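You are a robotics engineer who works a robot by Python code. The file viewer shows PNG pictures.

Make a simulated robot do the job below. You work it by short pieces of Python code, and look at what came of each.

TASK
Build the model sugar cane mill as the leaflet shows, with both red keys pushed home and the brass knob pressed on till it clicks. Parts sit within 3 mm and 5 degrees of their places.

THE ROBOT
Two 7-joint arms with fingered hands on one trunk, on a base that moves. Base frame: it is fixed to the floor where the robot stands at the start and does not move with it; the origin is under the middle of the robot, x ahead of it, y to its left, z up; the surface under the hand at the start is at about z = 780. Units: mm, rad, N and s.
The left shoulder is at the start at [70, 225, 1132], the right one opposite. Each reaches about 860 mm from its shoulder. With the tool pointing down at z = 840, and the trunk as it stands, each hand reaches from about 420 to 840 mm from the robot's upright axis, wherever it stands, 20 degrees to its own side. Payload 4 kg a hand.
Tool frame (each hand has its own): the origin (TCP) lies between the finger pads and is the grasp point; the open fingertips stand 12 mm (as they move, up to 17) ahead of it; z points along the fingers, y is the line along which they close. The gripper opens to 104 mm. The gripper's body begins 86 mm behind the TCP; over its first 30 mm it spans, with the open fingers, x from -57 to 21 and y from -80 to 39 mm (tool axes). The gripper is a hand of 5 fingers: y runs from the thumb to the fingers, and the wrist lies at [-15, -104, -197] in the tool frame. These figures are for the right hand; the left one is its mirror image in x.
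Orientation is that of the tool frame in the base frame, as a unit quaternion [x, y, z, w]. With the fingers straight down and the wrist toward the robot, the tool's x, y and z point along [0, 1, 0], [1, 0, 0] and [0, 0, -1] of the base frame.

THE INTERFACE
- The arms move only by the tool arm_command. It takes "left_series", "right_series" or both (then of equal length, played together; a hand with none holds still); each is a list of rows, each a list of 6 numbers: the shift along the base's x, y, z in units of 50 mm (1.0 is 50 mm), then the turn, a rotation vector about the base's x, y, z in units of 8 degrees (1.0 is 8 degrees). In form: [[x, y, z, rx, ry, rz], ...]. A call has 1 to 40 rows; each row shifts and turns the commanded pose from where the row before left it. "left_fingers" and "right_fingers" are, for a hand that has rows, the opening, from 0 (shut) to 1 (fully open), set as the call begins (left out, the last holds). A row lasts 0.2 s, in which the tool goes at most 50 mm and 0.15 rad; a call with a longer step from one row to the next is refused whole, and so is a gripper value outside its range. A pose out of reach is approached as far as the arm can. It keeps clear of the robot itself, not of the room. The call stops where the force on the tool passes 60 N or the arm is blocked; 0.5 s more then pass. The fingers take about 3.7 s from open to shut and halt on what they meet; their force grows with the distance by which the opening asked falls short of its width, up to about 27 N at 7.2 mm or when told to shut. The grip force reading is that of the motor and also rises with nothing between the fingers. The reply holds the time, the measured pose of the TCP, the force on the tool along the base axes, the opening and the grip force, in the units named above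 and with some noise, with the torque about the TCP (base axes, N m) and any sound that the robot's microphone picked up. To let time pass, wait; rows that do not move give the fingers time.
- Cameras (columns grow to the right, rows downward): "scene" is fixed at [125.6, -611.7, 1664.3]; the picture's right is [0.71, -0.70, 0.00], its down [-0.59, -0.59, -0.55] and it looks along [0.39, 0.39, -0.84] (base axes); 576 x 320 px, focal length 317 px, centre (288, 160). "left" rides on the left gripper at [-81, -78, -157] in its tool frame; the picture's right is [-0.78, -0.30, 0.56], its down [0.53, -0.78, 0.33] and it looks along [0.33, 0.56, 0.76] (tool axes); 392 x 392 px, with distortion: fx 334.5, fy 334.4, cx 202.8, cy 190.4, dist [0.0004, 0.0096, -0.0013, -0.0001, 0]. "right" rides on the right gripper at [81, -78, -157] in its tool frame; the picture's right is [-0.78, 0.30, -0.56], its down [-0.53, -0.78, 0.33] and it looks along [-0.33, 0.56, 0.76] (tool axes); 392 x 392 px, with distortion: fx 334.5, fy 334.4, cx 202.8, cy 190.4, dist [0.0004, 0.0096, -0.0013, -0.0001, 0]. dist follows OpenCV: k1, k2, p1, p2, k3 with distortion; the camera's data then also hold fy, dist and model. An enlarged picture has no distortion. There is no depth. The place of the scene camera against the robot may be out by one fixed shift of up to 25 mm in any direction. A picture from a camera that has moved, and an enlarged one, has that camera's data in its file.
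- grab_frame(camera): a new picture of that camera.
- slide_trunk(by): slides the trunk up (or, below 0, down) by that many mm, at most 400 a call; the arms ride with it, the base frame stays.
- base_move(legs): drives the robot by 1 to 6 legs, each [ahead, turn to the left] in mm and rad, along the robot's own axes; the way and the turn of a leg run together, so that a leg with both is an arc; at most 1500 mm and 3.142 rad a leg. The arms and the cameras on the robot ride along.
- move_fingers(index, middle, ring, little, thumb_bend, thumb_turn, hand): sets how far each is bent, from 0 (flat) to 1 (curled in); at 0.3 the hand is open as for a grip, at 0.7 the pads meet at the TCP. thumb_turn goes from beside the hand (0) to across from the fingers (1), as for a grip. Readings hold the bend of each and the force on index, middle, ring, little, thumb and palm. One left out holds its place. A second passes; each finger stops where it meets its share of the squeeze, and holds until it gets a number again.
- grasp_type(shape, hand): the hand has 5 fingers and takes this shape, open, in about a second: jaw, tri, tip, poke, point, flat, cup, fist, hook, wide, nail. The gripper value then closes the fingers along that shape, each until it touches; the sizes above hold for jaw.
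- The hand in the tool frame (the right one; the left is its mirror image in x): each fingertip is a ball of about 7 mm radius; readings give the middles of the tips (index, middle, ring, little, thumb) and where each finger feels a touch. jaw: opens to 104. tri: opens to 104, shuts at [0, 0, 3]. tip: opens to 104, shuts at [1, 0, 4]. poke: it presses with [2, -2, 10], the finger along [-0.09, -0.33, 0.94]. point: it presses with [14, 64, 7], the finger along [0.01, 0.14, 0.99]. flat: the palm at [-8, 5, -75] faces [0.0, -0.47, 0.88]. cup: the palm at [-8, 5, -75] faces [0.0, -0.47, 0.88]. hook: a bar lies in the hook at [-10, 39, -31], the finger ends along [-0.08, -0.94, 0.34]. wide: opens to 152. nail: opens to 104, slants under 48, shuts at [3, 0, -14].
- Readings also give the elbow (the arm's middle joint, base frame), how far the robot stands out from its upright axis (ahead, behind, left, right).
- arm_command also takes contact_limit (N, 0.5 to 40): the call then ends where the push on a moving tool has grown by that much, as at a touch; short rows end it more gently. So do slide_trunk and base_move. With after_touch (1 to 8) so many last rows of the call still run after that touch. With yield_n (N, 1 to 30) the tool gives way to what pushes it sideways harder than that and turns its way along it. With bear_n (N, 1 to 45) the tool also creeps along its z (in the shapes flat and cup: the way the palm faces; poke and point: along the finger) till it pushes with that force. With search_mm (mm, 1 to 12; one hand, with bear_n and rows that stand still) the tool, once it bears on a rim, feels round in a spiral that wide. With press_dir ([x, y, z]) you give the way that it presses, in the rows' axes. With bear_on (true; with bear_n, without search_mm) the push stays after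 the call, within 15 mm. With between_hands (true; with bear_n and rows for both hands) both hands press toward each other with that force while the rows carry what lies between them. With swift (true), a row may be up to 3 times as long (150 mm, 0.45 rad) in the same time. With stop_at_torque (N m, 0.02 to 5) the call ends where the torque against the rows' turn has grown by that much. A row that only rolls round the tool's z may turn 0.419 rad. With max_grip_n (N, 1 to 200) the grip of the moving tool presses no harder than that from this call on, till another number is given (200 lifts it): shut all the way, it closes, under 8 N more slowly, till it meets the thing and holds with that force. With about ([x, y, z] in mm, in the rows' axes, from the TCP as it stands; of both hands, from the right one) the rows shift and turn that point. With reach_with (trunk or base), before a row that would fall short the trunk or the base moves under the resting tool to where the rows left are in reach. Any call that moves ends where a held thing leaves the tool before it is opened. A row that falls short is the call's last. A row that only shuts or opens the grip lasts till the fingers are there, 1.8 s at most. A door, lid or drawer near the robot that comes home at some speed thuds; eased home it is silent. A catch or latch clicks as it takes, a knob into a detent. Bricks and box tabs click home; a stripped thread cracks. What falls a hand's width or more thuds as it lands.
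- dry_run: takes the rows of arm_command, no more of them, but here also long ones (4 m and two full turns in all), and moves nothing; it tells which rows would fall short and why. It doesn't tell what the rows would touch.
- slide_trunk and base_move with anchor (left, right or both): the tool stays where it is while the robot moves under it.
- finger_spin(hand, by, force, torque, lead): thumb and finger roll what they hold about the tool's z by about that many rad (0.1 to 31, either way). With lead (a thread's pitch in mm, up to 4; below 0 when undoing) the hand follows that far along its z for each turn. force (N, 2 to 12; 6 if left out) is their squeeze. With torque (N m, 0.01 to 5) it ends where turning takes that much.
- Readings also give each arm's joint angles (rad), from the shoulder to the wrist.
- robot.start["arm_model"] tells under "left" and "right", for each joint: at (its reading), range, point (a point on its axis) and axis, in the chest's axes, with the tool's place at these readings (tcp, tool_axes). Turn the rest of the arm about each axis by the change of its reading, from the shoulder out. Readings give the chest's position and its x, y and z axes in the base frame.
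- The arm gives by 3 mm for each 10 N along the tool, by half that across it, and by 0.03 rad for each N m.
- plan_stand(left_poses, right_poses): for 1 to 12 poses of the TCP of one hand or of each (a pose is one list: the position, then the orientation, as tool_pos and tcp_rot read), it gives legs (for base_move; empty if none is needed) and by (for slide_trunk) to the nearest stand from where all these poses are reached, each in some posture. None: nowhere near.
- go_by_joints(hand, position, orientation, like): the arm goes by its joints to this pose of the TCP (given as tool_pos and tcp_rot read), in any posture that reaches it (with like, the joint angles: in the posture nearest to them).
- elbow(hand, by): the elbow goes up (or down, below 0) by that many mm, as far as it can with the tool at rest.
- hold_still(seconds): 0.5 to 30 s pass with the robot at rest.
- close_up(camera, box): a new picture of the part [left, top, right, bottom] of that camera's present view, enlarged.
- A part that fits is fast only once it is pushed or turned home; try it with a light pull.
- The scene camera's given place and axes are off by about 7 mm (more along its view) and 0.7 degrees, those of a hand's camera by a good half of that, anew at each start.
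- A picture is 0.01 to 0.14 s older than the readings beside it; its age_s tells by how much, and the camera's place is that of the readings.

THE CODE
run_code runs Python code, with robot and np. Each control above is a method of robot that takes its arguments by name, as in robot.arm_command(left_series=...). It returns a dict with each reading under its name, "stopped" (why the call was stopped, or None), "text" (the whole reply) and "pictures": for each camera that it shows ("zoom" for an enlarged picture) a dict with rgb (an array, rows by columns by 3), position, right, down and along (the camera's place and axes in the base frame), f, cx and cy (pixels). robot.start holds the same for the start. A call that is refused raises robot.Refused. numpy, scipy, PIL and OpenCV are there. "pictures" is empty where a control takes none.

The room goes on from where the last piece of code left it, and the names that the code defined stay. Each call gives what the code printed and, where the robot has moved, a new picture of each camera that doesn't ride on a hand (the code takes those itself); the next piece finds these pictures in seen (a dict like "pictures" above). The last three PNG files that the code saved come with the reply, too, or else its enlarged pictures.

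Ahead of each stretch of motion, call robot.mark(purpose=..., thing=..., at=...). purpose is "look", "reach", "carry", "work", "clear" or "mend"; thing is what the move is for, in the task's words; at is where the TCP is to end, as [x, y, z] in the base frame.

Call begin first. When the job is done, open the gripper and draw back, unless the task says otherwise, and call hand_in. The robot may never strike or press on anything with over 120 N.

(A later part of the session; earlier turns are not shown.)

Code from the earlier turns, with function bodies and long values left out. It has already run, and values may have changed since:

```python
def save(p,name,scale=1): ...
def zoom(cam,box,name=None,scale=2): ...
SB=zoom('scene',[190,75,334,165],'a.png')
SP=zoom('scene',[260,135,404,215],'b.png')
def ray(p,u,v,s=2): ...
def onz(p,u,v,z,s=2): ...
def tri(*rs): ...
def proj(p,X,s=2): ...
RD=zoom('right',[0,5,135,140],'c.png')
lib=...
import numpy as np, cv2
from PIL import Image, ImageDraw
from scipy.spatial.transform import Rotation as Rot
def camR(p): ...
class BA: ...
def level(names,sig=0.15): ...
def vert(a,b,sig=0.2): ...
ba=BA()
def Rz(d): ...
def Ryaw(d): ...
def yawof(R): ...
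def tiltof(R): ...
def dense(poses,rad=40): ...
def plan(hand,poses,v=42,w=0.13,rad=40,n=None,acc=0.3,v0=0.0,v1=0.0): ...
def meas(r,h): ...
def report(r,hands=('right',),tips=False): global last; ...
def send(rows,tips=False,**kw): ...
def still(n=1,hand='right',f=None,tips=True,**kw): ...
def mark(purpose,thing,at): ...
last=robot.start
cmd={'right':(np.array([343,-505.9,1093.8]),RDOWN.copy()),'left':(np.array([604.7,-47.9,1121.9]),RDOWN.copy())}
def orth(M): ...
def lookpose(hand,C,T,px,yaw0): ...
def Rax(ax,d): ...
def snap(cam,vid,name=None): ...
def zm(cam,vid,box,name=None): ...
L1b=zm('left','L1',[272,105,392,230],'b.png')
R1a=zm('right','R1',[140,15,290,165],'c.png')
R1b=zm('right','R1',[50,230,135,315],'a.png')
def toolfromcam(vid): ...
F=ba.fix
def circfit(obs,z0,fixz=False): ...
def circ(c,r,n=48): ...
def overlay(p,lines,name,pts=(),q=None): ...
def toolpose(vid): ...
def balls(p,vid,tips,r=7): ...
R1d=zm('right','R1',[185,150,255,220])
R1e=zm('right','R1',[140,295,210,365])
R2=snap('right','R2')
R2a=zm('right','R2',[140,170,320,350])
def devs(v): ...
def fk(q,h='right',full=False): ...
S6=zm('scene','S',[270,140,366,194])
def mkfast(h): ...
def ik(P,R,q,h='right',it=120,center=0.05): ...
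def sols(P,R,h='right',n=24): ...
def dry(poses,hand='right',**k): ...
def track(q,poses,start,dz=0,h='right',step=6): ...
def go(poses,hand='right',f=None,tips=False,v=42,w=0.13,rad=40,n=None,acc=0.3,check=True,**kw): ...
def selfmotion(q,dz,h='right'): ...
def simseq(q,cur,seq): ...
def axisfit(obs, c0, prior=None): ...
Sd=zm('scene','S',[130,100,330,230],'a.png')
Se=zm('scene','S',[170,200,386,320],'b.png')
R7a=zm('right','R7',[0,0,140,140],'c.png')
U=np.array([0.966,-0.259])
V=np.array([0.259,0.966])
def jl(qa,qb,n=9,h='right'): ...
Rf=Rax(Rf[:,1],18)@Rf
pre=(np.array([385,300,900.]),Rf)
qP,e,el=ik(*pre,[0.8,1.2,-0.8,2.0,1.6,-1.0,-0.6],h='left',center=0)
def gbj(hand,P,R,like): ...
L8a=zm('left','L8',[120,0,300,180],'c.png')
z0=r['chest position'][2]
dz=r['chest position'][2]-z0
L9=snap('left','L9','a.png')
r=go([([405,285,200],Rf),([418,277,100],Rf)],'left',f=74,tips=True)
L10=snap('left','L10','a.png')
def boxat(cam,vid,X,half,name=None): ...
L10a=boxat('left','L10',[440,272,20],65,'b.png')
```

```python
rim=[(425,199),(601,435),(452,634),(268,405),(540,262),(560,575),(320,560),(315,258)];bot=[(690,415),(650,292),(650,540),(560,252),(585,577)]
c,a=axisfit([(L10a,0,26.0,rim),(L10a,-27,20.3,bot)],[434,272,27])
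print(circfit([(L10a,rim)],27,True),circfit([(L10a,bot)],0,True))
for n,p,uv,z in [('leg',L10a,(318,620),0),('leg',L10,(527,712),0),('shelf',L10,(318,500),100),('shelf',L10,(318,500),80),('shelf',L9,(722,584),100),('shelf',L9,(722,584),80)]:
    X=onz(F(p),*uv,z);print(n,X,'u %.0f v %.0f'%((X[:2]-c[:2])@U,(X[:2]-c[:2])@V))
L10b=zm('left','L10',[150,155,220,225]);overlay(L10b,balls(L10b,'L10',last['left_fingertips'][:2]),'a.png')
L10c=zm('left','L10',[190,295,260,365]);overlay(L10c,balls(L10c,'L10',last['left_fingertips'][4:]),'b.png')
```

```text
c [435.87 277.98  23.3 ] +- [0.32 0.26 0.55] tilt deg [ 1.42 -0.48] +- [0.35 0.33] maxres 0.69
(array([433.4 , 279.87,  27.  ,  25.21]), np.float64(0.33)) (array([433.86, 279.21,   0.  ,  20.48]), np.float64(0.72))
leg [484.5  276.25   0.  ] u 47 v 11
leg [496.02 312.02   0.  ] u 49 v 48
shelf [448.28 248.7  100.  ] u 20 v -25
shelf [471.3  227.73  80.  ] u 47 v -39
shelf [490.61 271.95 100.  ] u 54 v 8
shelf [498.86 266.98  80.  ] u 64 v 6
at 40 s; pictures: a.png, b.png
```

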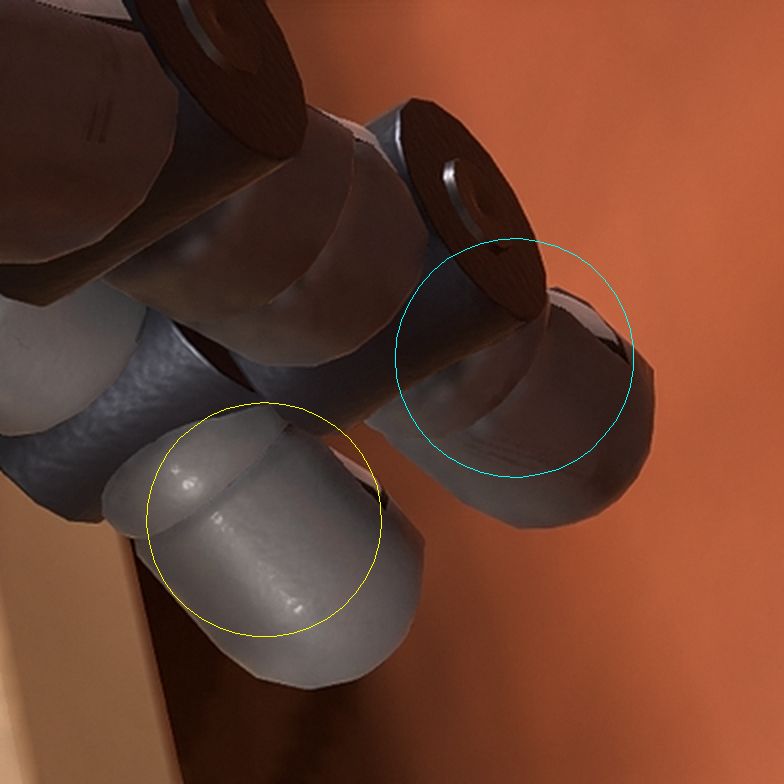

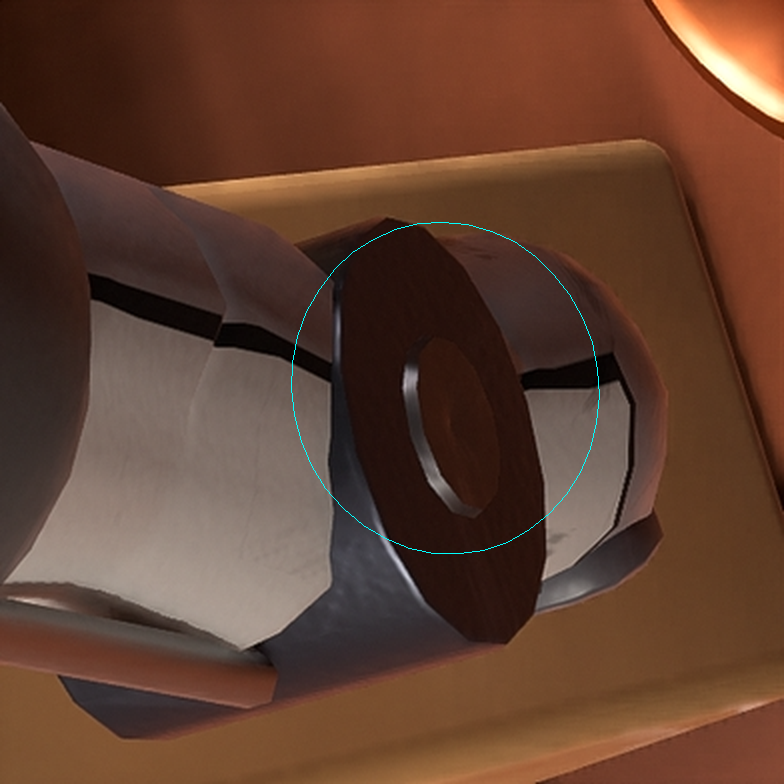

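```python
lib=lib.replace("            D=dict(zip(names,P))\n","""            D=dict(zip(names,P))
            for cam,Xt,xo,sg_ in s.tobs:
                o_,R_=CAMT[cam];o_=o_+R_@m[cam][:3];R_=R_@Rot.from_rotvec(m[cam][3:]*1e-3).as_matrix();c_=R_.T@(Xt-o_);r.append((c_[:2]-xo*c_[2])/sg_)
""")
exec(lib);ba.__class__=BA;F=ba.fix
def nx(p,u,v):return np.array([(u/2-p['cx'])/p['f'],(v/2-p['cy'])/p['f']])
ba.tobs=[('left',np.array([-8.6,44.6,4.3]),nx(L10b,535,408),1.2),('left',np.array([9.1,44.6,3.9]),nx(L10b,305,570),1.2),('left',np.array([0,-45,2.7]),nx(L10c,487,415),1.2),
 ('right',np.array([8.6,44.4,4.3]),nx(R1d,235,440),1.2),('right',np.array([-9.1,44.8,3.9]),nx(R1d,460,586),1.2),('right',np.array([0,-45,2.7]),nx(R1e,325,408),1.2)]
ba.add(R7a,bm_rb=(704,166),bm_rf=(530,259),bmR_a=(429,38),bmR_b=(498,10),bmR_c=(595,124),bmR_d=(532,155),mat_fr=(541,471))
ba.add(Se,mat_fr=(732,629))
ba.add(L8a,pl_fr=(40,373),mat_fl=(73,130),gm_fr=(144,135));ba.add(Sd,gm_fr=(621,419));ba.add(R2,gm_fr=(100,37))
ba.solve(verbose=['h2','mat','bm_r','bm_h2','r1','ch'])
c,a=axisfit([(L10a,0,25.8,rim),(L10a,-27,20.3,bot)],[434,272,27])
print(circfit([(L10a,rim)],27,True),circfit([(L10a,bot)],0,True),circfit([(L10a,rim)],25,True))
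print('rim',circfit([(R1b,[(410,133),(649,385),(380,685),(141,430),(222,620),(578,199),(220,222),(569,600)]),(SP,[(266,312),(335,372),(266,434),(197,373)]),(R2a,[(240,160),(114,330),(275,564),(408,370),(150,225),(165,500),(350,215)])],822))
```

```text
rms 0.61
  outlier S bm_lb [2.03 2.98]
scene [  8.51  10.29   5.32   2.6    6.23 -10.54] +- [2.3  2.09 1.93 2.   2.32 1.95]
left [ 0.25 -2.45 -5.79  5.07  4.16  2.19] +- [0.85 0.88 1.44 2.17 2.27 1.65]
right [ 0.44 -2.55 -3.69 -5.75  2.14  0.77] +- [0.7  0.71 1.17 1.95 1.73 1.63]
L0 [-0.53 -0.21  0.26  0.03  0.24 -0.33]
L1 [ 0.36 -0.01 -0.24 -0.12  0.14  0.5 ]
L8 [-0.53  0.04 -0.32  0.31  0.54 -0.58]
R0 [ 0.42  0.65  0.59  0.84  0.46 -1.62]
R1 [-0.32  0.13 -0.25 -0.36  0.52  1.8 ]
R2 [ 0.59 -0.41  0.23  0.62 -0.96 -1.06]
R7 [ 0.   -0.12 -0.24 -0.71  0.25  0.55]
S [ 0. -0. -0. -0. -0.  0.]
h2 [606.63   2.01 828.78] +- [0.97 0.77 1.11] 5
mat_br [ 538.08 -681.95  799.11] +- [1.44 1.25 1.23] 2
mat_bl [ 669.61 -284.22  799.11] +- [1.28 0.9  1.22] 2
r1tip [ 505.56 -429.13  950.79] +- [1.52 0.73 1.97] 2
mat_fl [ 375.63 -187.31  799.1 ] +- [0.84 0.89 1.21] 3
ch_bl [ 424.44 -434.45  826.62] +- [1.13 0.74 1.94] 2
ch_br [ 417.95 -453.37  826.62] +- [1.13 0.74 1.93] 2
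ch_fl [ 378.76 -418.85  818.49] +- [1.05 0.73 2.1 ] 2
ch_fr [ 372.4  -438.1   818.51] +- [1.06 0.74 2.1 ] 2
bm_h2 [ 329.54 -450.09  813.6 ] +- [0.99 0.77 1.44] 2
bm_rb [ 306.08 -583.13  813.38] +- [1.15 0.9  1.43] 3
bm_rf [ 265.08 -569.16  813.36] +- [1.1  0.88 1.44] 3
mat_fr [ 241.85 -585.71  799.14] +- [1.16 0.93 1.23] 2
c [433.4  277.33  26.92] +- [0.32 0.26 0.55] tilt deg [ 1.08 -0.25] +- [0.35 0.33] maxres 0.66
(array([433.28, 277.41,  27.  ,  25.57]), np.float64(0.33)) (array([433.53, 276.93,   0.  ,  20.74]), np.float64(0.73)) (array([434.58, 276.41,  25.  ,  25.83]), np.float64(0.33))
rim (array([ 474.27, -303.29,  826.56,   26.08]), np.float64(0.47))
at 40 s; pictures: none, as the robot has not moved
```

```python
r=go([([427,277.5,50],Rf),([432.3,277.5,23],Rf)],'left',f=68,v=20,contact_limit=8,tips=True)
L11=snap('left','L11');devs('L11');L11a=zm('left','L11',[80,170,260,350])
overlay(L11a,[circ([433.5,277.2,27],25.8)]+balls(L11a,'L11',[last['left_fingertips'][i] for i in (0,1,4)]),'a.png')
```

```text
t 43.7 stopped None ["left joints allow a turn about the tool's z of: [3.491, -1.92]"]
  left pos [430.7 276.9  25.2] dev [-1.6 -0.6  2.2] yaw -100.2 tilt [17.34 -3.03] F [0.1, 0.8, 0.2] T [-0.01, 0.03, -0.01] w 69.4 g 0.0 ff [0.0, 0.0, 0.1, 0.0, 0.1, 0.0]
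    left joints allow a turn about the tool's z of [3.491, -1.92]
   tips [[-8.5, 40.7, 4.0], [8.7, 41.6, 3.6], [25.5, -6.4, -55.1], [37.3, -8.1, -61.3], [0.3, -40.6, 2.6]] bend [0.44, 0.44, 0.95, 0.96, 0.43, 0.99] q [0.442, 0.405, -0.84, 0.398, 1.965, -0.925, -2.681] elbow [213.1, 342.3, 460.7] chest [-0.6, 1.5, 731.9]
L11 cam-cmd [ 0.1  -1.24 -1.99] [ 3.42  1.52 -4.12] meas-cmd [-1.6 -0.6  2.2] [ 1.99  1.51 -3.59]
at 44 s; pictures: scene, a.png
```

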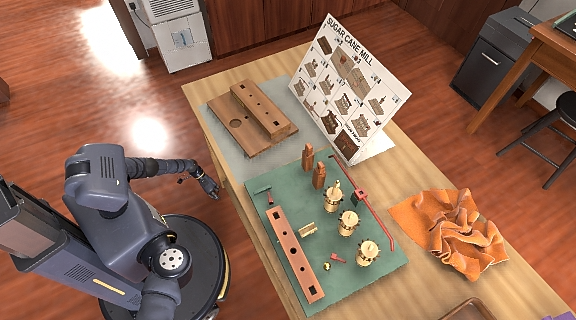

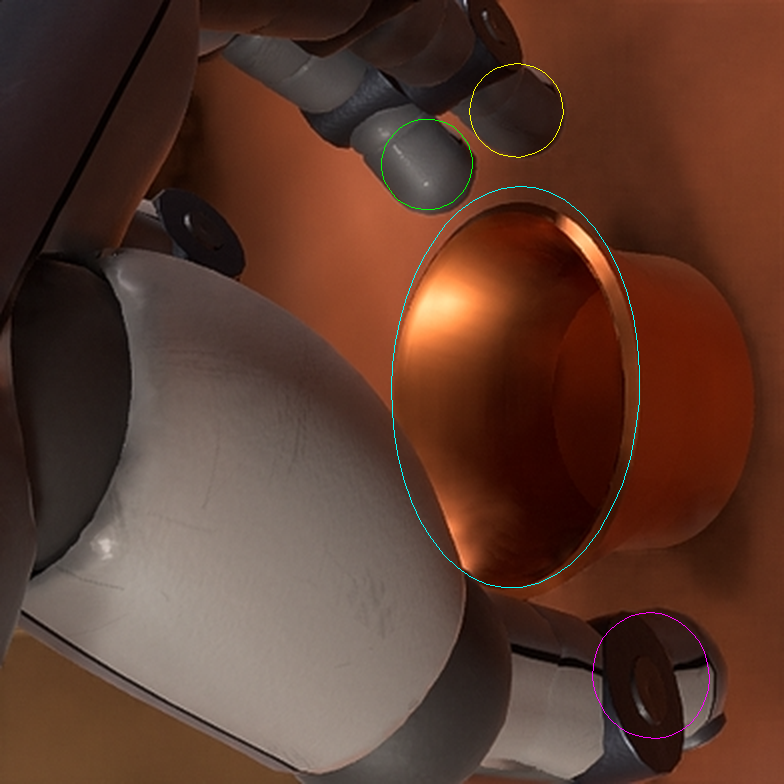

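```python
tp,R=toolpose('L11');c,a=axisfit([(L11a,0,25.9,[(520,201),(640,400),(393,410),(515,602),(600,248),(430,270),(590,550)]),(L11a,-27,20.4,[(754,395),(722,285),(720,505),(640,251),(640,548)])],tp);print('in tool',R.T@(c-tp),R.T@a)
r=still(1,'left',f=0,max_grip_n=10)
L12=snap('left','L12');L12a=zm('left','L12',[140,175,280,315],'a.png');devs('L12')
Sg=boxat('scene','S',[433,277,30],27,'b.png')
```

```text
c [435.57 277.4   25.77] +- [0.34 0.3  0.42] tilt deg [ 0.31 -0.35] +- [0.32 0.3 ] maxres 0.87
in tool [ 4.23 -1.7  -3.63] [ 0.31  0.   -0.95]
t 46.0 stopped None ["left joints allow a turn about the tool's z of: [3.491, -1.92]"]
  left pos [430.3 277.3  25. ] dev [-2.  -0.2  2. ] yaw -100.2 tilt [17.25 -2.91] F [-0.2, 0.4, 0.8] T [0.0, -0.01, 0.02] w 36.9 g 9.6 ff [5.2, 4.9, 0.1, 0.0, 9.9, 0.0]
    left_mean force [0.13, -0.04, 0.02]
    left_touch [[-7.2, 17.4, 2.8], [8.7, 20.9, 2.3], None, None, [1.3, -26.1, -0.1]]
    left joints allow a turn about the tool's z of [3.491, -1.92]
   tips [[-8.4, 21.4, 4.3], [9.6, 25.3, 3.8], [25.1, -6.6, -60.1], [36.5, -8.4, -66.0], [0.1, -30.1, 3.3]] bend [0.59, 0.56, 0.98, 0.99, 0.55, 1.0] q [0.442, 0.405, -0.84, 0.4, 1.965, -0.923, -2.679] elbow [213.1, 342.3, 460.7] chest [-0.6, 1.5, 731.9]
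L12 cam-cmd [-0.32 -0.89 -2.22] [ 4.64  2.54 -4.13] meas-cmd [-2.  -0.2  2. ] [ 4.13  3.31 -3.3 ]
at 46 s; pictures: scene, a.png, b.png
```

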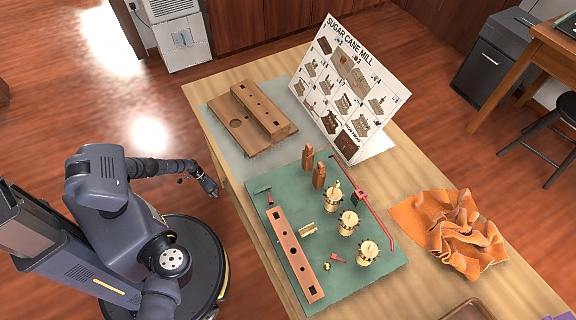

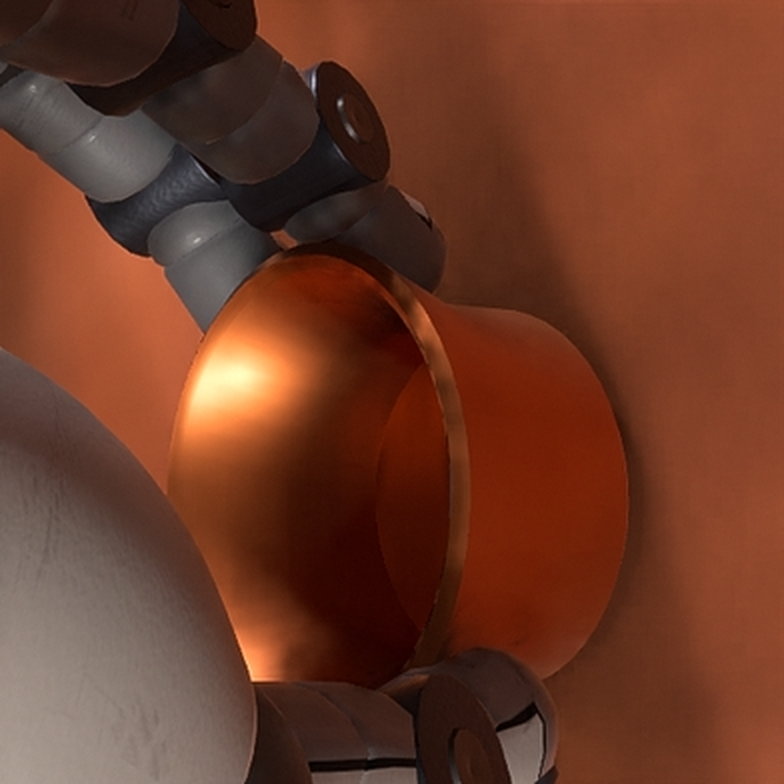

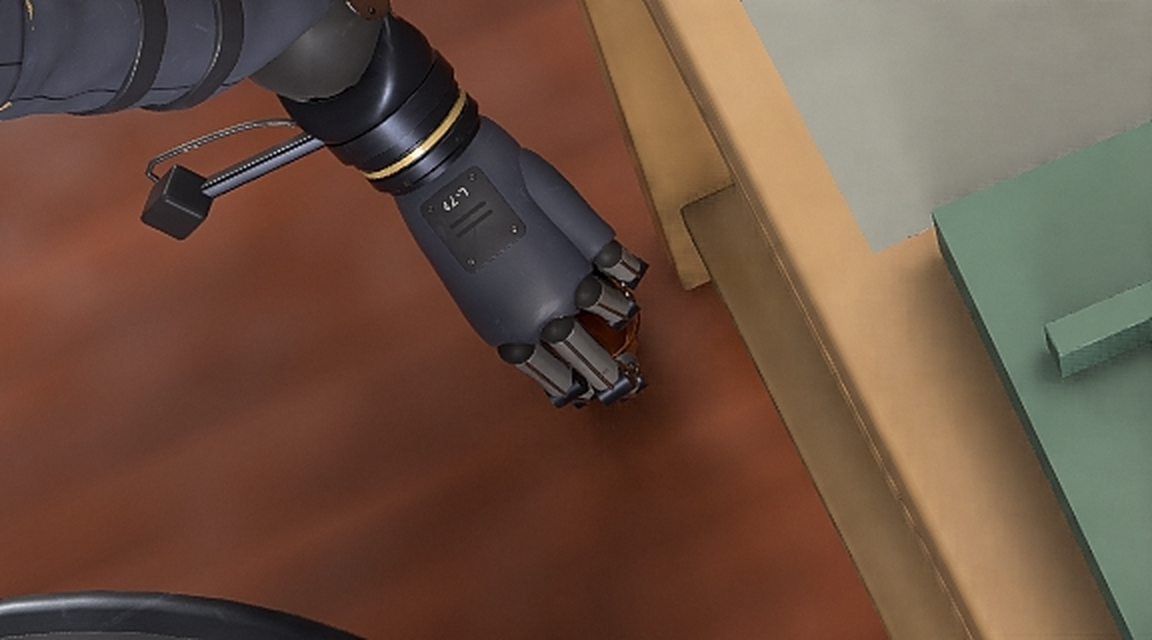

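```python
tp,R=toolpose('L12');c,a=axisfit([(L12a,0,25.9,[(318,242),(470,495),(168,490),(415,290),(212,320),(445,630)]),(L12a,-27,20.4,[(628,495),(590,365),(590,630),(520,309)])],tp);print('in tool',R.T@(c-tp),R.T@a)
mark('mend','bowl',[385,300,460])
r=go([([425,279,60],Rf),([395,292,180],Rf),([385,300,460],Rf)],'left',v=30,acc=0.2,tips=True)
L13=snap('left','L13');L13a=zm('left','L13',[140,175,280,315],'a.png');devs('L13')
```

```text
c [437.44 277.17  24.74] +- [0.41 0.44 0.56] tilt deg [ 1.46 -0.92] +- [0.36 0.38] maxres 0.26
in tool [ 6.23 -1.54 -2.15] [ 0.33  0.01 -0.94]
t 50.5 stopped None ["left joints allow a turn about the tool's z of: [2.618, -1.396]"]
  left pos [385.6 299.7 459.8] dev [ 0.6 -0.3 -0.2] yaw -100.2 tilt [17.25 -2.91] F [0.4, -0.1, -0.7] T [0.02, -0.01, 0.01] w 36.4 g 10.5 ff [4.7, 4.8, 0.0, 0.0, 9.4, 0.0]
    left_touch [[-7.3, 16.4, 3.0], [9.3, 20.2, 2.0], None, None, [-0.6, -26.4, -0.4]]
    left joints allow a turn about the tool's z of [2.618, -1.396]
   tips [[-8.4, 21.4, 4.3], [9.6, 25.3, 3.8], [24.4, -3.9, -65.5], [36.9, -4.4, -70.9], [-2.0, -31.5, 3.1]] bend [0.59, 0.56, 1.0, 1.0, 0.55, 1.0] q [0.461, 1.553, -0.717, 2.107, 2.044, -0.925, -1.562] elbow [92.7, 556.3, 719.4] chest [0.2, -0.2, 731.5]
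L13 cam-cmd [ 0.91 -1.69 -1.92] [ 4.33  2.78 -6.49] meas-cmd [ 0.6 -0.3 -0.2] [ 4.13  3.31 -3.3 ]
at 50 s; pictures: scene, a.png
```

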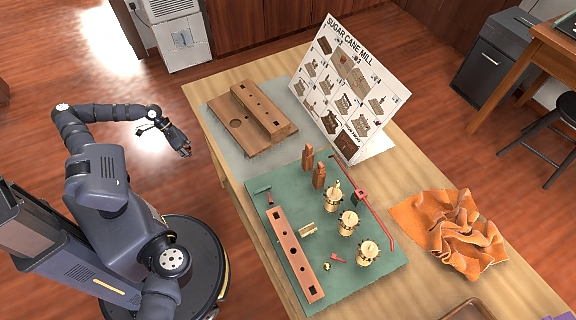

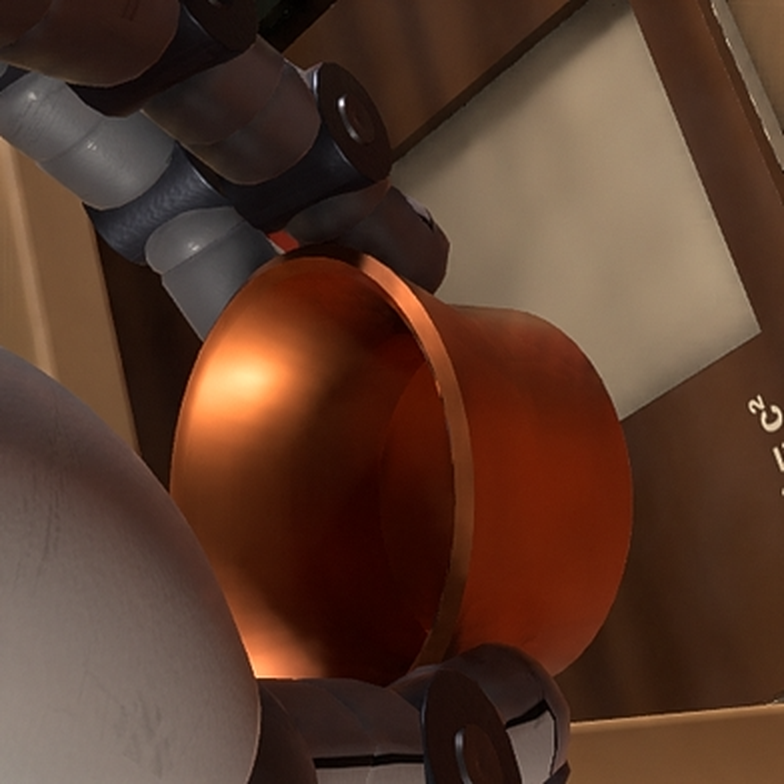

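```python
r=robot.hold_still(seconds=1.0);report(r,('left',),tips=True)
L14=snap('left','L14');L14a=zm('left','L14',[140,175,280,315],'a.png')
d=np.abs(L14a['rgb'].astype(int)-L13a['rgb'].astype(int)).sum(2)
Image.fromarray(np.clip(d*4,0,255).astype(np.uint8)).resize((784,784)).save('b.png')
```

```text
t 51.5 stopped None []
  left pos [385.3 300.  459.6] dev [ 0.3  0.  -0.4] yaw -100.2 tilt [17.25 -2.91] F [0.0, 0.2, 0.1] T [-0.01, 0.02, -0.05] w 36.8 g 9.8 ff [4.7, 4.9, 0.1, 0.1, 9.6, 0.0]
    left_mean force [0.06, 0.01, -0.56]
    left_touch [[-7.1, 16.1, 3.4], [8.3, 19.8, 2.0], None, None, [0.8, -26.4, 1.0]]
   tips [[-8.4, 21.4, 4.3], [9.6, 25.3, 3.8], [24.4, -3.9, -65.5], [36.9, -4.4, -70.9], [-1.8, -30.3, 2.4]] bend [0.59, 0.56, 1.0, 1.0, 0.55, 1.0] q [0.461, 1.555, -0.719, 2.107, 2.046, -0.925, -1.566] elbow [92.7, 556.5, 723.5] chest [0.1, -0.2, 731.5]
at 51 s; pictures: scene, a.png, b.png
```

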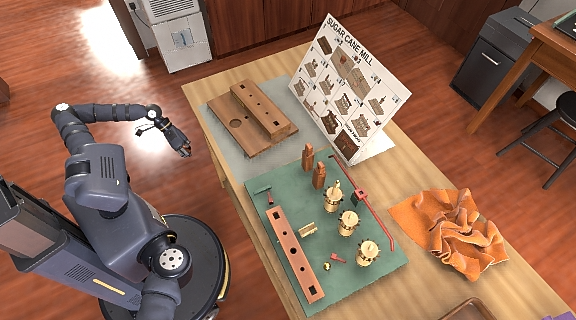

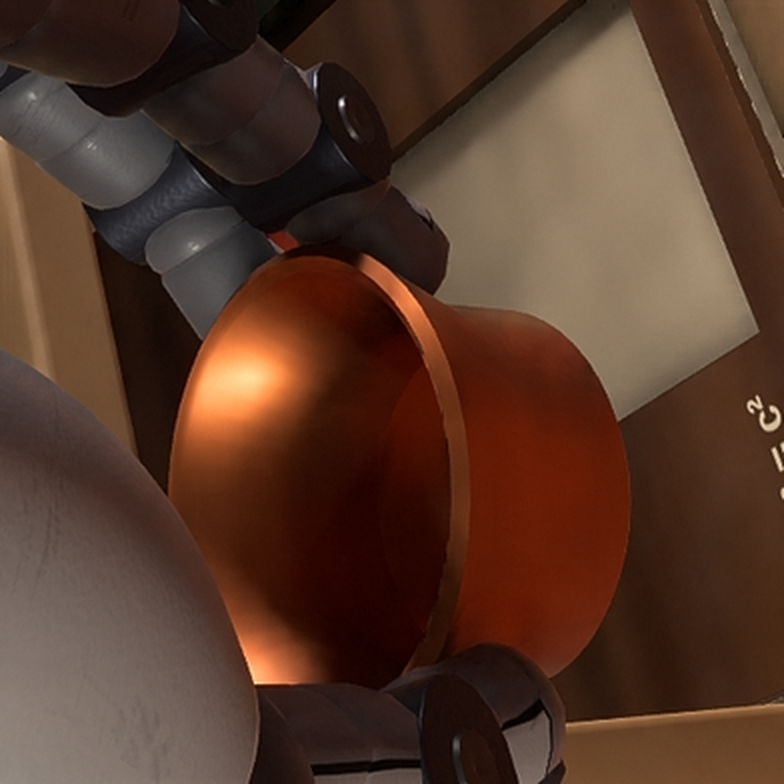

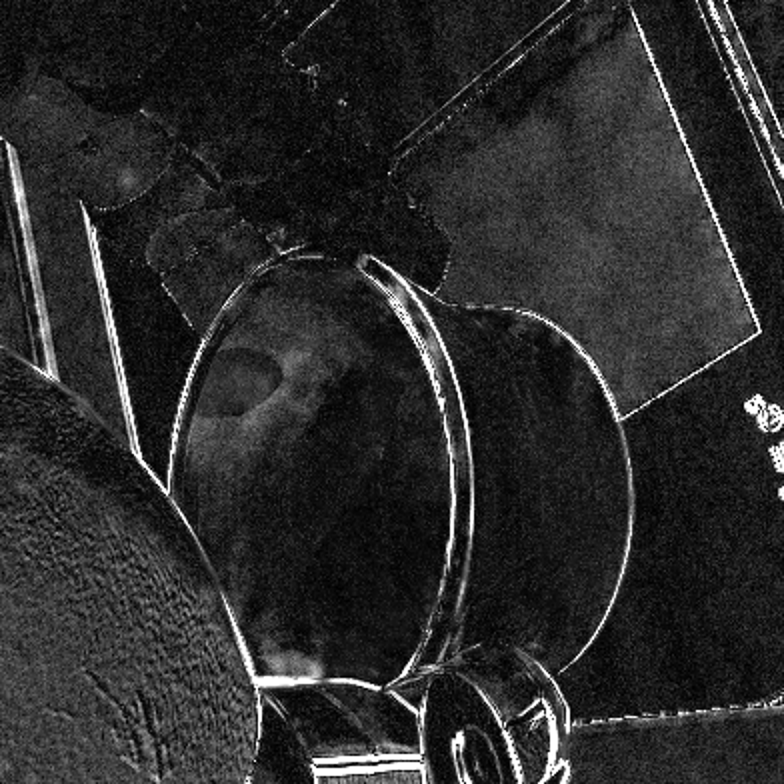

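```python
mark('carry','bowl',[504.5,14.6,807])
z0=r['chest position'][2]
r=robot.slide_trunk(by=400)
dz=r['chest position'][2]-z0
for h in cmd:cmd[h]=(cmd[h][0]+[0,0,dz],cmd[h][1])
report(r,('left','right'),tips=True)
assert r['stopped'] is None and r['left_grip_width']>30
r=go([([504.5,14.6,852],Rf),([504.5,14.6,827],Rf)],'left',v=30,acc=0.2,rad=25,tips=True)
L15=snap('left','L15','c.png');L15a=zm('left','L15',[145,180,315,350],'a.png');devs('L15')
Sh=boxat('scene','S',[508,16,815],27,'b.png')
```

```text
t 56.7 stopped None []
  left pos [383.9 299.5 859.1] dev [-1.1 -0.5  0.7] yaw -100.2 tilt [17.25 -2.91] F [0.3, 0.0, -0.6] T [0.04, -0.02, 0.02] w 37.5 g 6.4 ff [3.4, 3.9, 0.1, 0.0, 6.8, 0.1]
    left_touch [[-6.4, 16.2, 3.0], [9.0, 19.9, 0.4], None, None, [0.6, -25.8, -0.9]]
   tips [[-8.4, 21.4, 4.3], [9.4, 24.8, 3.4], [24.4, -3.9, -65.5], [36.9, -4.4, -70.9], [-1.5, -31.0, 2.8]] bend [0.59, 0.57, 1.0, 1.0, 0.55, 1.0] q [0.689, 1.56, -0.951, 2.108, 2.051, -0.92, -1.569] elbow [91.4, 554.3, 1123.6] chest [-1.0, -0.1, 1129.9]
  right pos [ 104.6 -678.6  884.7] dev [-0.4  1.4  1.5] yaw -5.1 tilt [-0.09 -0.24] F [-0.1, -0.5, -0.6] T [-0.02, -0.01, -0.02] w 39.3 g 0.1 ff [0.0, 0.0, 0.0, 0.0, 0.1, 0.0]
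   tips [[9.2, 26.5, 4.8], [-7.4, 27.0, 4.2], [-24.9, -6.9, -56.0], [-35.9, -7.6, -60.8], [0.0, -27.7, 3.3]] bend [0.54, 0.55, 0.95, 0.96, 0.54, 1.0] q [1.314, 2.468, -1.768, 1.635, 2.384, -0.824, -1.143] elbow [-168.9, -448.7, 1190.6] chest [-1.0, -0.1, 1129.9]
t 60.2 stopped None ["left joints allow a turn about the tool's z of: [2.793, -2.618]"]
  left pos [503.   14.4 829. ] dev [-1.5 -0.2  2. ] yaw -100.2 tilt [17.44 -3.15] F [-0.2, -0.2, 0.0] T [-0.01, -0.04, 0.01] w 37.4 g 6.6 ff [3.4, 3.3, 0.0, 0.0, 6.4, 0.0]
    left_touch [[-5.7, 15.7, 2.5], [8.5, 19.9, 2.0], None, None, [1.0, -25.8, -1.0]]
    left joints allow a turn about the tool's z of [2.793, -2.618]
   tips [[-7.7, 21.2, 3.4], [8.5, 25.1, 4.5], [24.4, -3.9, -65.5], [36.9, -4.4, -70.9], [-1.5, -31.0, 2.8]] bend [0.59, 0.56, 1.0, 1.0, 0.55, 1.0] q [0.972, 0.562, -1.133, 1.789, 1.307, -1.072, -0.819] elbow [312.1, 386.6, 974.9] chest [-0.9, -0.3, 1129.8]
L15 cam-cmd [-1.34 -1.56  0.16] [ 0.07 -0.48 -5.07] meas-cmd [-1.5 -0.2  2. ] [-0.15 -0.28 -3.87]
at 60 s; pictures: scene, c.png, a.png, b.png
```

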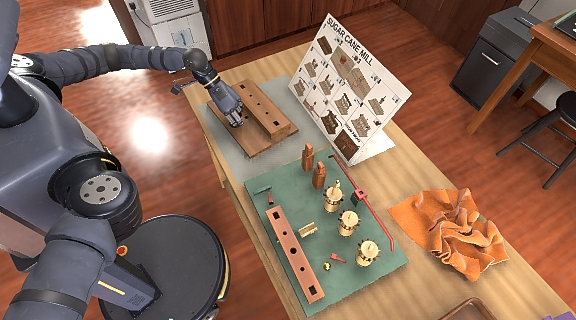

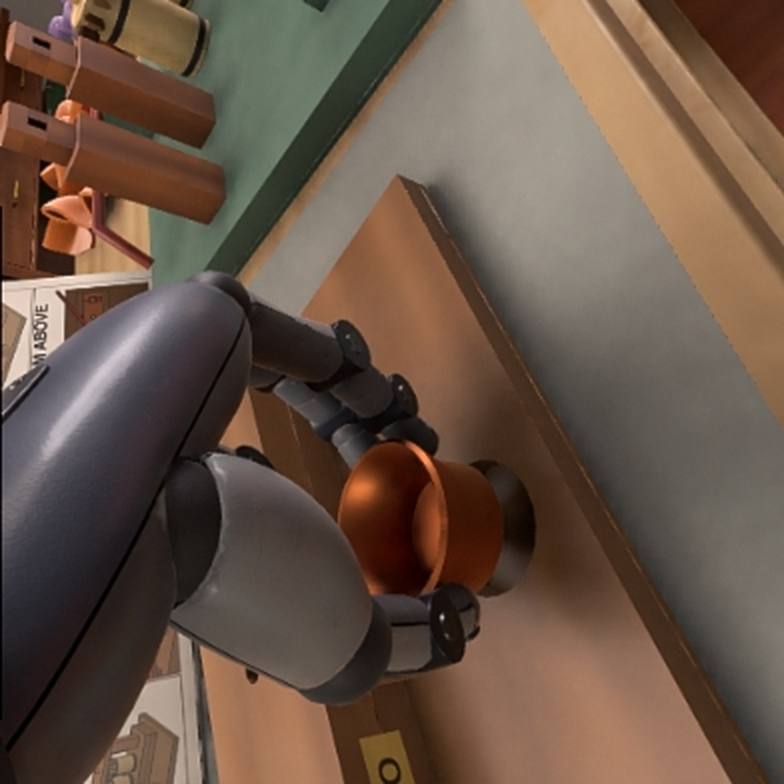

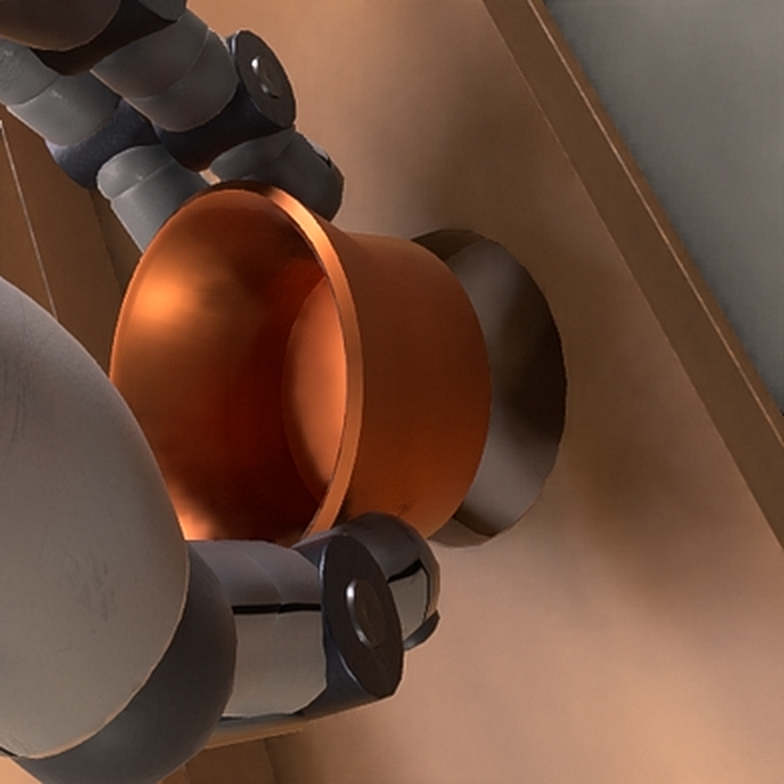

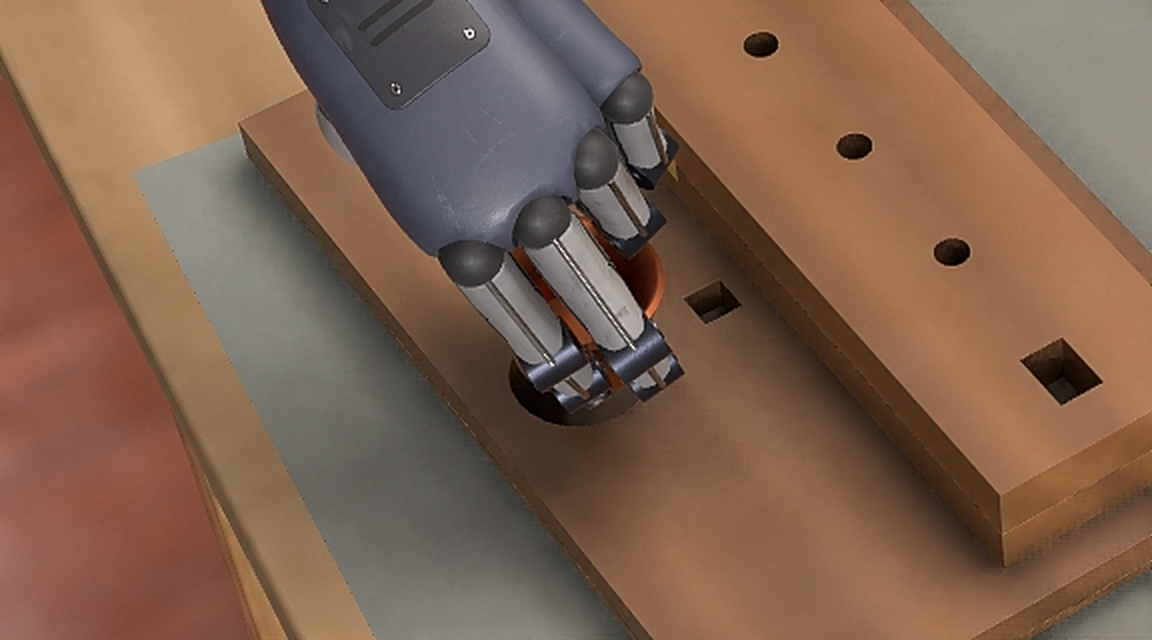

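```python
L15b=zm('left','L15',[0,0,130,130],'a.png');L15c=zm('left','L15',[105,282,215,392],'b.png');L15d=zm('left','L15',[165,55,235,125],'c.png')
tp,R=toolpose('L15');c,a=axisfit([(L15a,0,26,[(238,180),(364,390),(111,385),(318,218),(150,242),(340,510)]),(L15a,-27,20.4,[(492,385),(462,282),(462,500),(405,238)]),(Sh,0,26,[(664,280),(655,250),(650,313)])],tp);print('in tool',R.T@(c-tp),R.T@a,'bottom',c-27*a)
rec=[(455,229),(524,267),(567,385),(530,505),(465,547)]
for z in (793,795):print(circfit([(L15a,rec)],z,True))
print('recess',circfit([(L1b,[(640,580),(746,644),(580,753),(477,690)]),(R1a,[(100,141),(191,250),(157,291),(64,181)]),(SB,[(387,309),(431,343),(388,377),(343,345)])],792))
```

```text
c [508.88  14.65 832.05] +- [0.12 0.12 0.15] tilt deg [ 0.54 -0.05] +- [0.36 0.35] maxres 0.99
in tool [ 6.59 -2.62 -3.  ] [ 0.32 -0.   -0.95] bottom [508.62  14.68 805.05]
(array([507.8 ,  14.51, 793.  ,  21.91]), np.float64(0.16))
(array([506.33,  15.74, 795.  ,  21.64]), np.float64(0.16))
recess (array([507.7 ,  16.1 , 794.78,  21.66]), np.float64(0.42))
at 60 s; pictures: a.png, b.png, c.png
```

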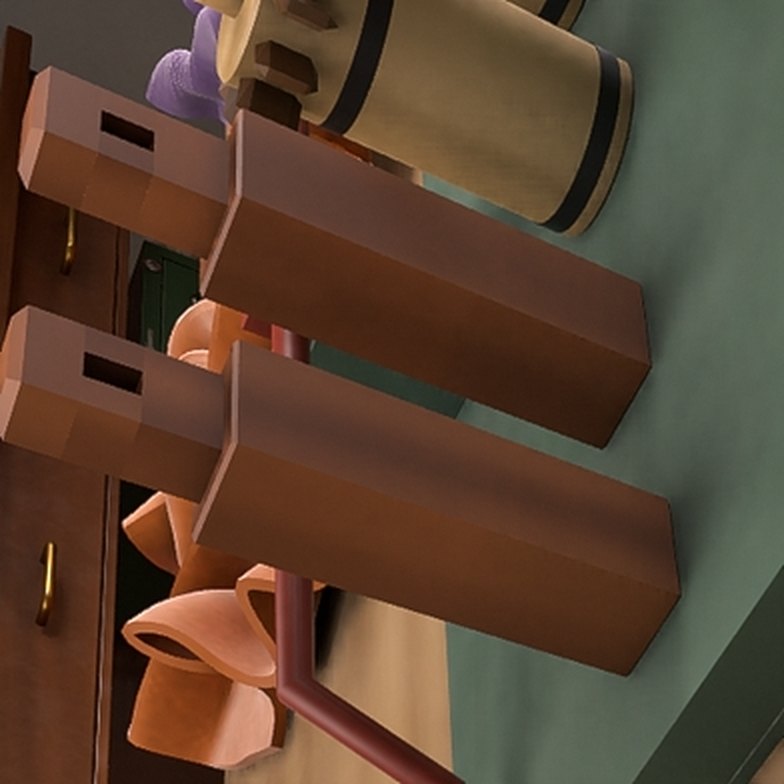

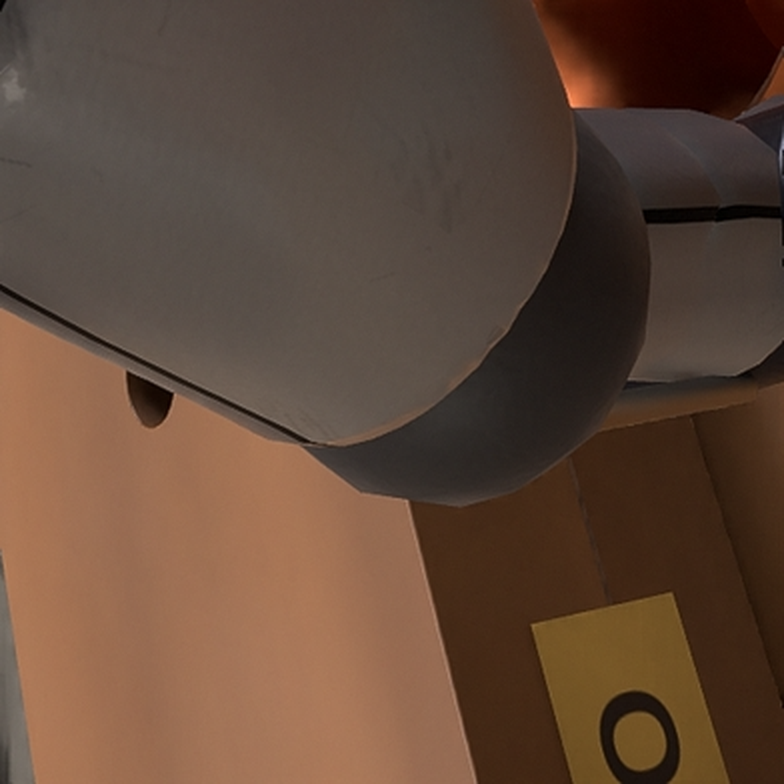

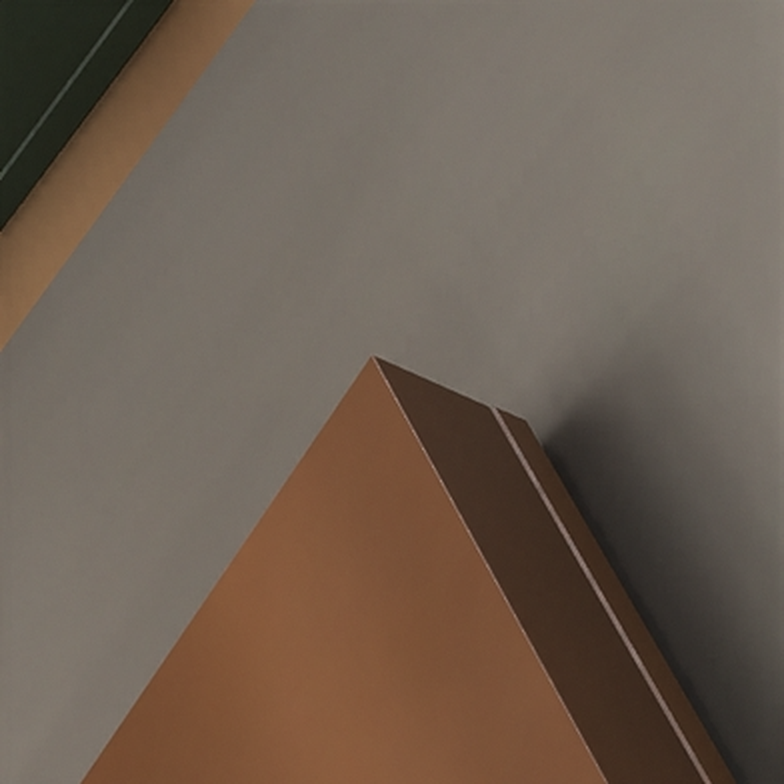

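```python
ba.add(L15d,pl_fr=(374,355));ba.add(L15c,lab_tr=(531,625),lab_br=(672,592))
ba.add(L15b,p1b_fl=(681,596),p1b_fr=(668,500),p2b_fl=(652,366),p2b_fr=(640,284),p1key=(113,373),p2key=(128,131),p1b_bl=(627,677),p2b_bl=(605,449))
ba.add(S6,p2key=(583,329),p2b_fr=(554,596),p2b_fl=(501,510),p1b_fr=(427,386),p1b_fl=(377,305),p1b_br=(513,348),p2b_br=(642,556))
ba.add(RD,p1key=(43,165),p2key=(299,450),p2b_br=(316,711))
ba.solve(verbose=['h2','p1b','p2b','p1key','p2key','sq','mat'])
c,a=axisfit([(L15a,0,26,[(238,180),(364,390),(111,385),(318,218),(150,242),(340,510)]),(L15a,-27,20.4,[(492,385),(462,282),(462,500),(405,238)]),(Sh,0,26,[(664,280),(655,250),(650,313)])],tp);print('bottom',c-27*a)
print(circfit([(L15a,rec)],ba.pts['sq'][2],True))
print('recess',circfit([(L1b,[(640,580),(746,644),(580,753),(477,690)]),(R1a,[(100,141),(191,250),(157,291),(64,181)]),(SB,[(387,309),(431,343),(388,377),(343,345)])],792))
```

```text
rms 0.61
  outlier S bm_lb [2.07 2.98]
scene [ 8.98 11.11  6.21  3.06  5.5  -9.71] +- [2.15 1.84 1.86 1.76 2.16 1.84]
left [-0.3  -2.52 -5.91  4.27  6.09  2.26] +- [0.75 0.81 1.22 2.   1.99 1.48]
right [ 0.5  -2.6  -3.81 -6.19  1.15  1.3 ] +- [0.69 0.68 1.13 1.82 1.64 1.58]
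L0 [-0.35 -0.16  0.23  0.16  0.03 -0.46]
L1 [ 0.38 -0.04 -0.37 -0.21 -0.05  0.77]
L15 [ 0.45  0.16  0.24  0.94 -0.03  0.44]
L8 [-0.74  0.04 -0.11 -0.02  0.68 -0.82]
R0 [ 0.39  0.39  0.01  0.43  0.39 -1.68]
R1 [-0.55  0.06  0.04 -0.34  0.85  1.57]
R2 [ 0.4  -0.4   0.26  0.5  -0.69 -0.96]
R7 [-0.02 -0.01 -0.23 -0.64  0.25  0.6 ]
S [ 0. -0. -0. -0. -0.  0.]
h2 [606.44   2.02 828.41] +- [0.86 0.7  1.01] 5
sq [552.94   9.64 794.32] +- [0.84 0.68 1.01] 5
mat_br [ 537.21 -681.62  799.06] +- [1.34 1.21 1.15] 2
mat_bl [ 668.81 -284.52  799.08] +- [1.16 0.86 1.15] 2
p1b_fr [ 535.65 -296.76  799.43] +- [0.84 0.65 1.15] 4
p1b_br [ 560.15 -304.55  799.05] +- [0.99 0.7  1.33] 3
p2b_fr [ 513.62 -363.08  799.5 ] +- [0.88 0.67 1.19] 5
p2b_fl [ 522.3  -336.55  799.4 ] +- [0.87 0.66 1.18] 4
sq_bl [560.26  15.04 794.33] +- [0.88 0.72 1.01] 2
sq_fl [547.86  16.93 794.35] +- [0.86 0.71 1.01] 2
sq_br [558.18   2.4  794.33] +- [0.87 0.71 1.01] 2
sq_fr [545.7    4.18 794.35] +- [0.86 0.71 1.01] 2
mat_fl [ 375.26 -187.22  799.03] +- [0.78 0.85 1.14] 3
p1b_fl [ 544.33 -270.04  799.38] +- [0.84 0.66 1.14] 3
p1key [ 545.29 -285.23  903.15] +- [0.84 0.65 1.12] 3
mat_fr [ 241.7  -585.37  799.1 ] +- [1.14 0.9  1.15] 2
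p2key [ 523.56 -351.12  903.38] +- [0.89 0.68 1.18] 3
p2b_br [ 538.84 -370.96  797.79] +- [1.74 0.89 2.92] 2
c [509.26  15.02 832.45] +- [0.12 0.12 0.15] tilt deg [ 0.68 -0.54] +- [0.35 0.35] maxres 0.44
bottom [508.94  15.28 805.45]
(array([507.67,  15.58, 794.32,  21.79]), np.float64(0.16))
recess (array([507.45,  16.15, 794.5 ,  21.67]), np.float64(0.44))
at 60 s; pictures: none, as the robot has not moved
```

```python
P=cmd['left'][0]+[-1.3,0.4,0]
r=go([(P+[0,0,-5],Rf),(P+[0,0,-23],Rf)],'left',v=3.5,rad=3,contact_limit=3,tips=True)
L16=snap('left','L16');L16a=zm('left','L16',[145,180,315,350],'a.png');devs('L16')
```

```text
(planned end [503.2  15.  804. ] )
t 62.3 stopped stopped in row 8 (left hand): the force on the tool changed by as much as was asked; the commanded pose now lies on the row's line, as far along as the tool got ["left joints allow a turn about the tool's z of: [2.967, -2.443]", "stopped in row 8 (left hand): the force on the tool changed by as much as was asked; the commanded pose now lies on the row's line, as far along as the tool got"]
  left pos [501.7  14.2 813.3] dev [0. 0. 0.] yaw -100.2 tilt [17.43 -3.26] F [0.4, -0.7, 0.8] T [-0.01, 0.06, -0.01] w 37.3 g 6.9 ff [4.6, 3.2, 0.0, 0.0, 6.3, 0.1]
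    left_touch [[-7.8, 17.0, 4.8], [9.3, 20.3, 2.0], None, None, [1.3, -25.5, -1.0]]
    left joints allow a turn about the tool's z of [2.967, -2.443]
   tips [[-7.9, 20.1, 3.6], [8.5, 25.1, 4.5], [24.4, -3.9, -65.5], [36.9, -4.4, -70.9], [-1.5, -31.0, 2.8]] bend [0.6, 0.56, 1.0, 1.0, 0.55, 1.0] q [0.942, 0.564, -1.143, 1.777, 1.292, -1.045, -0.84] elbow [308.2, 385.2, 968.6] chest [-1.1, -0.2, 1129.8]
L16 cam-cmd [ 1.11 -1.08 -2.23] [-1.53 -1.87 -5.25] meas-cmd [0. 0. 0.] [-2.12 -0.11 -4.18]
at 62 s; pictures: scene, a.png
```

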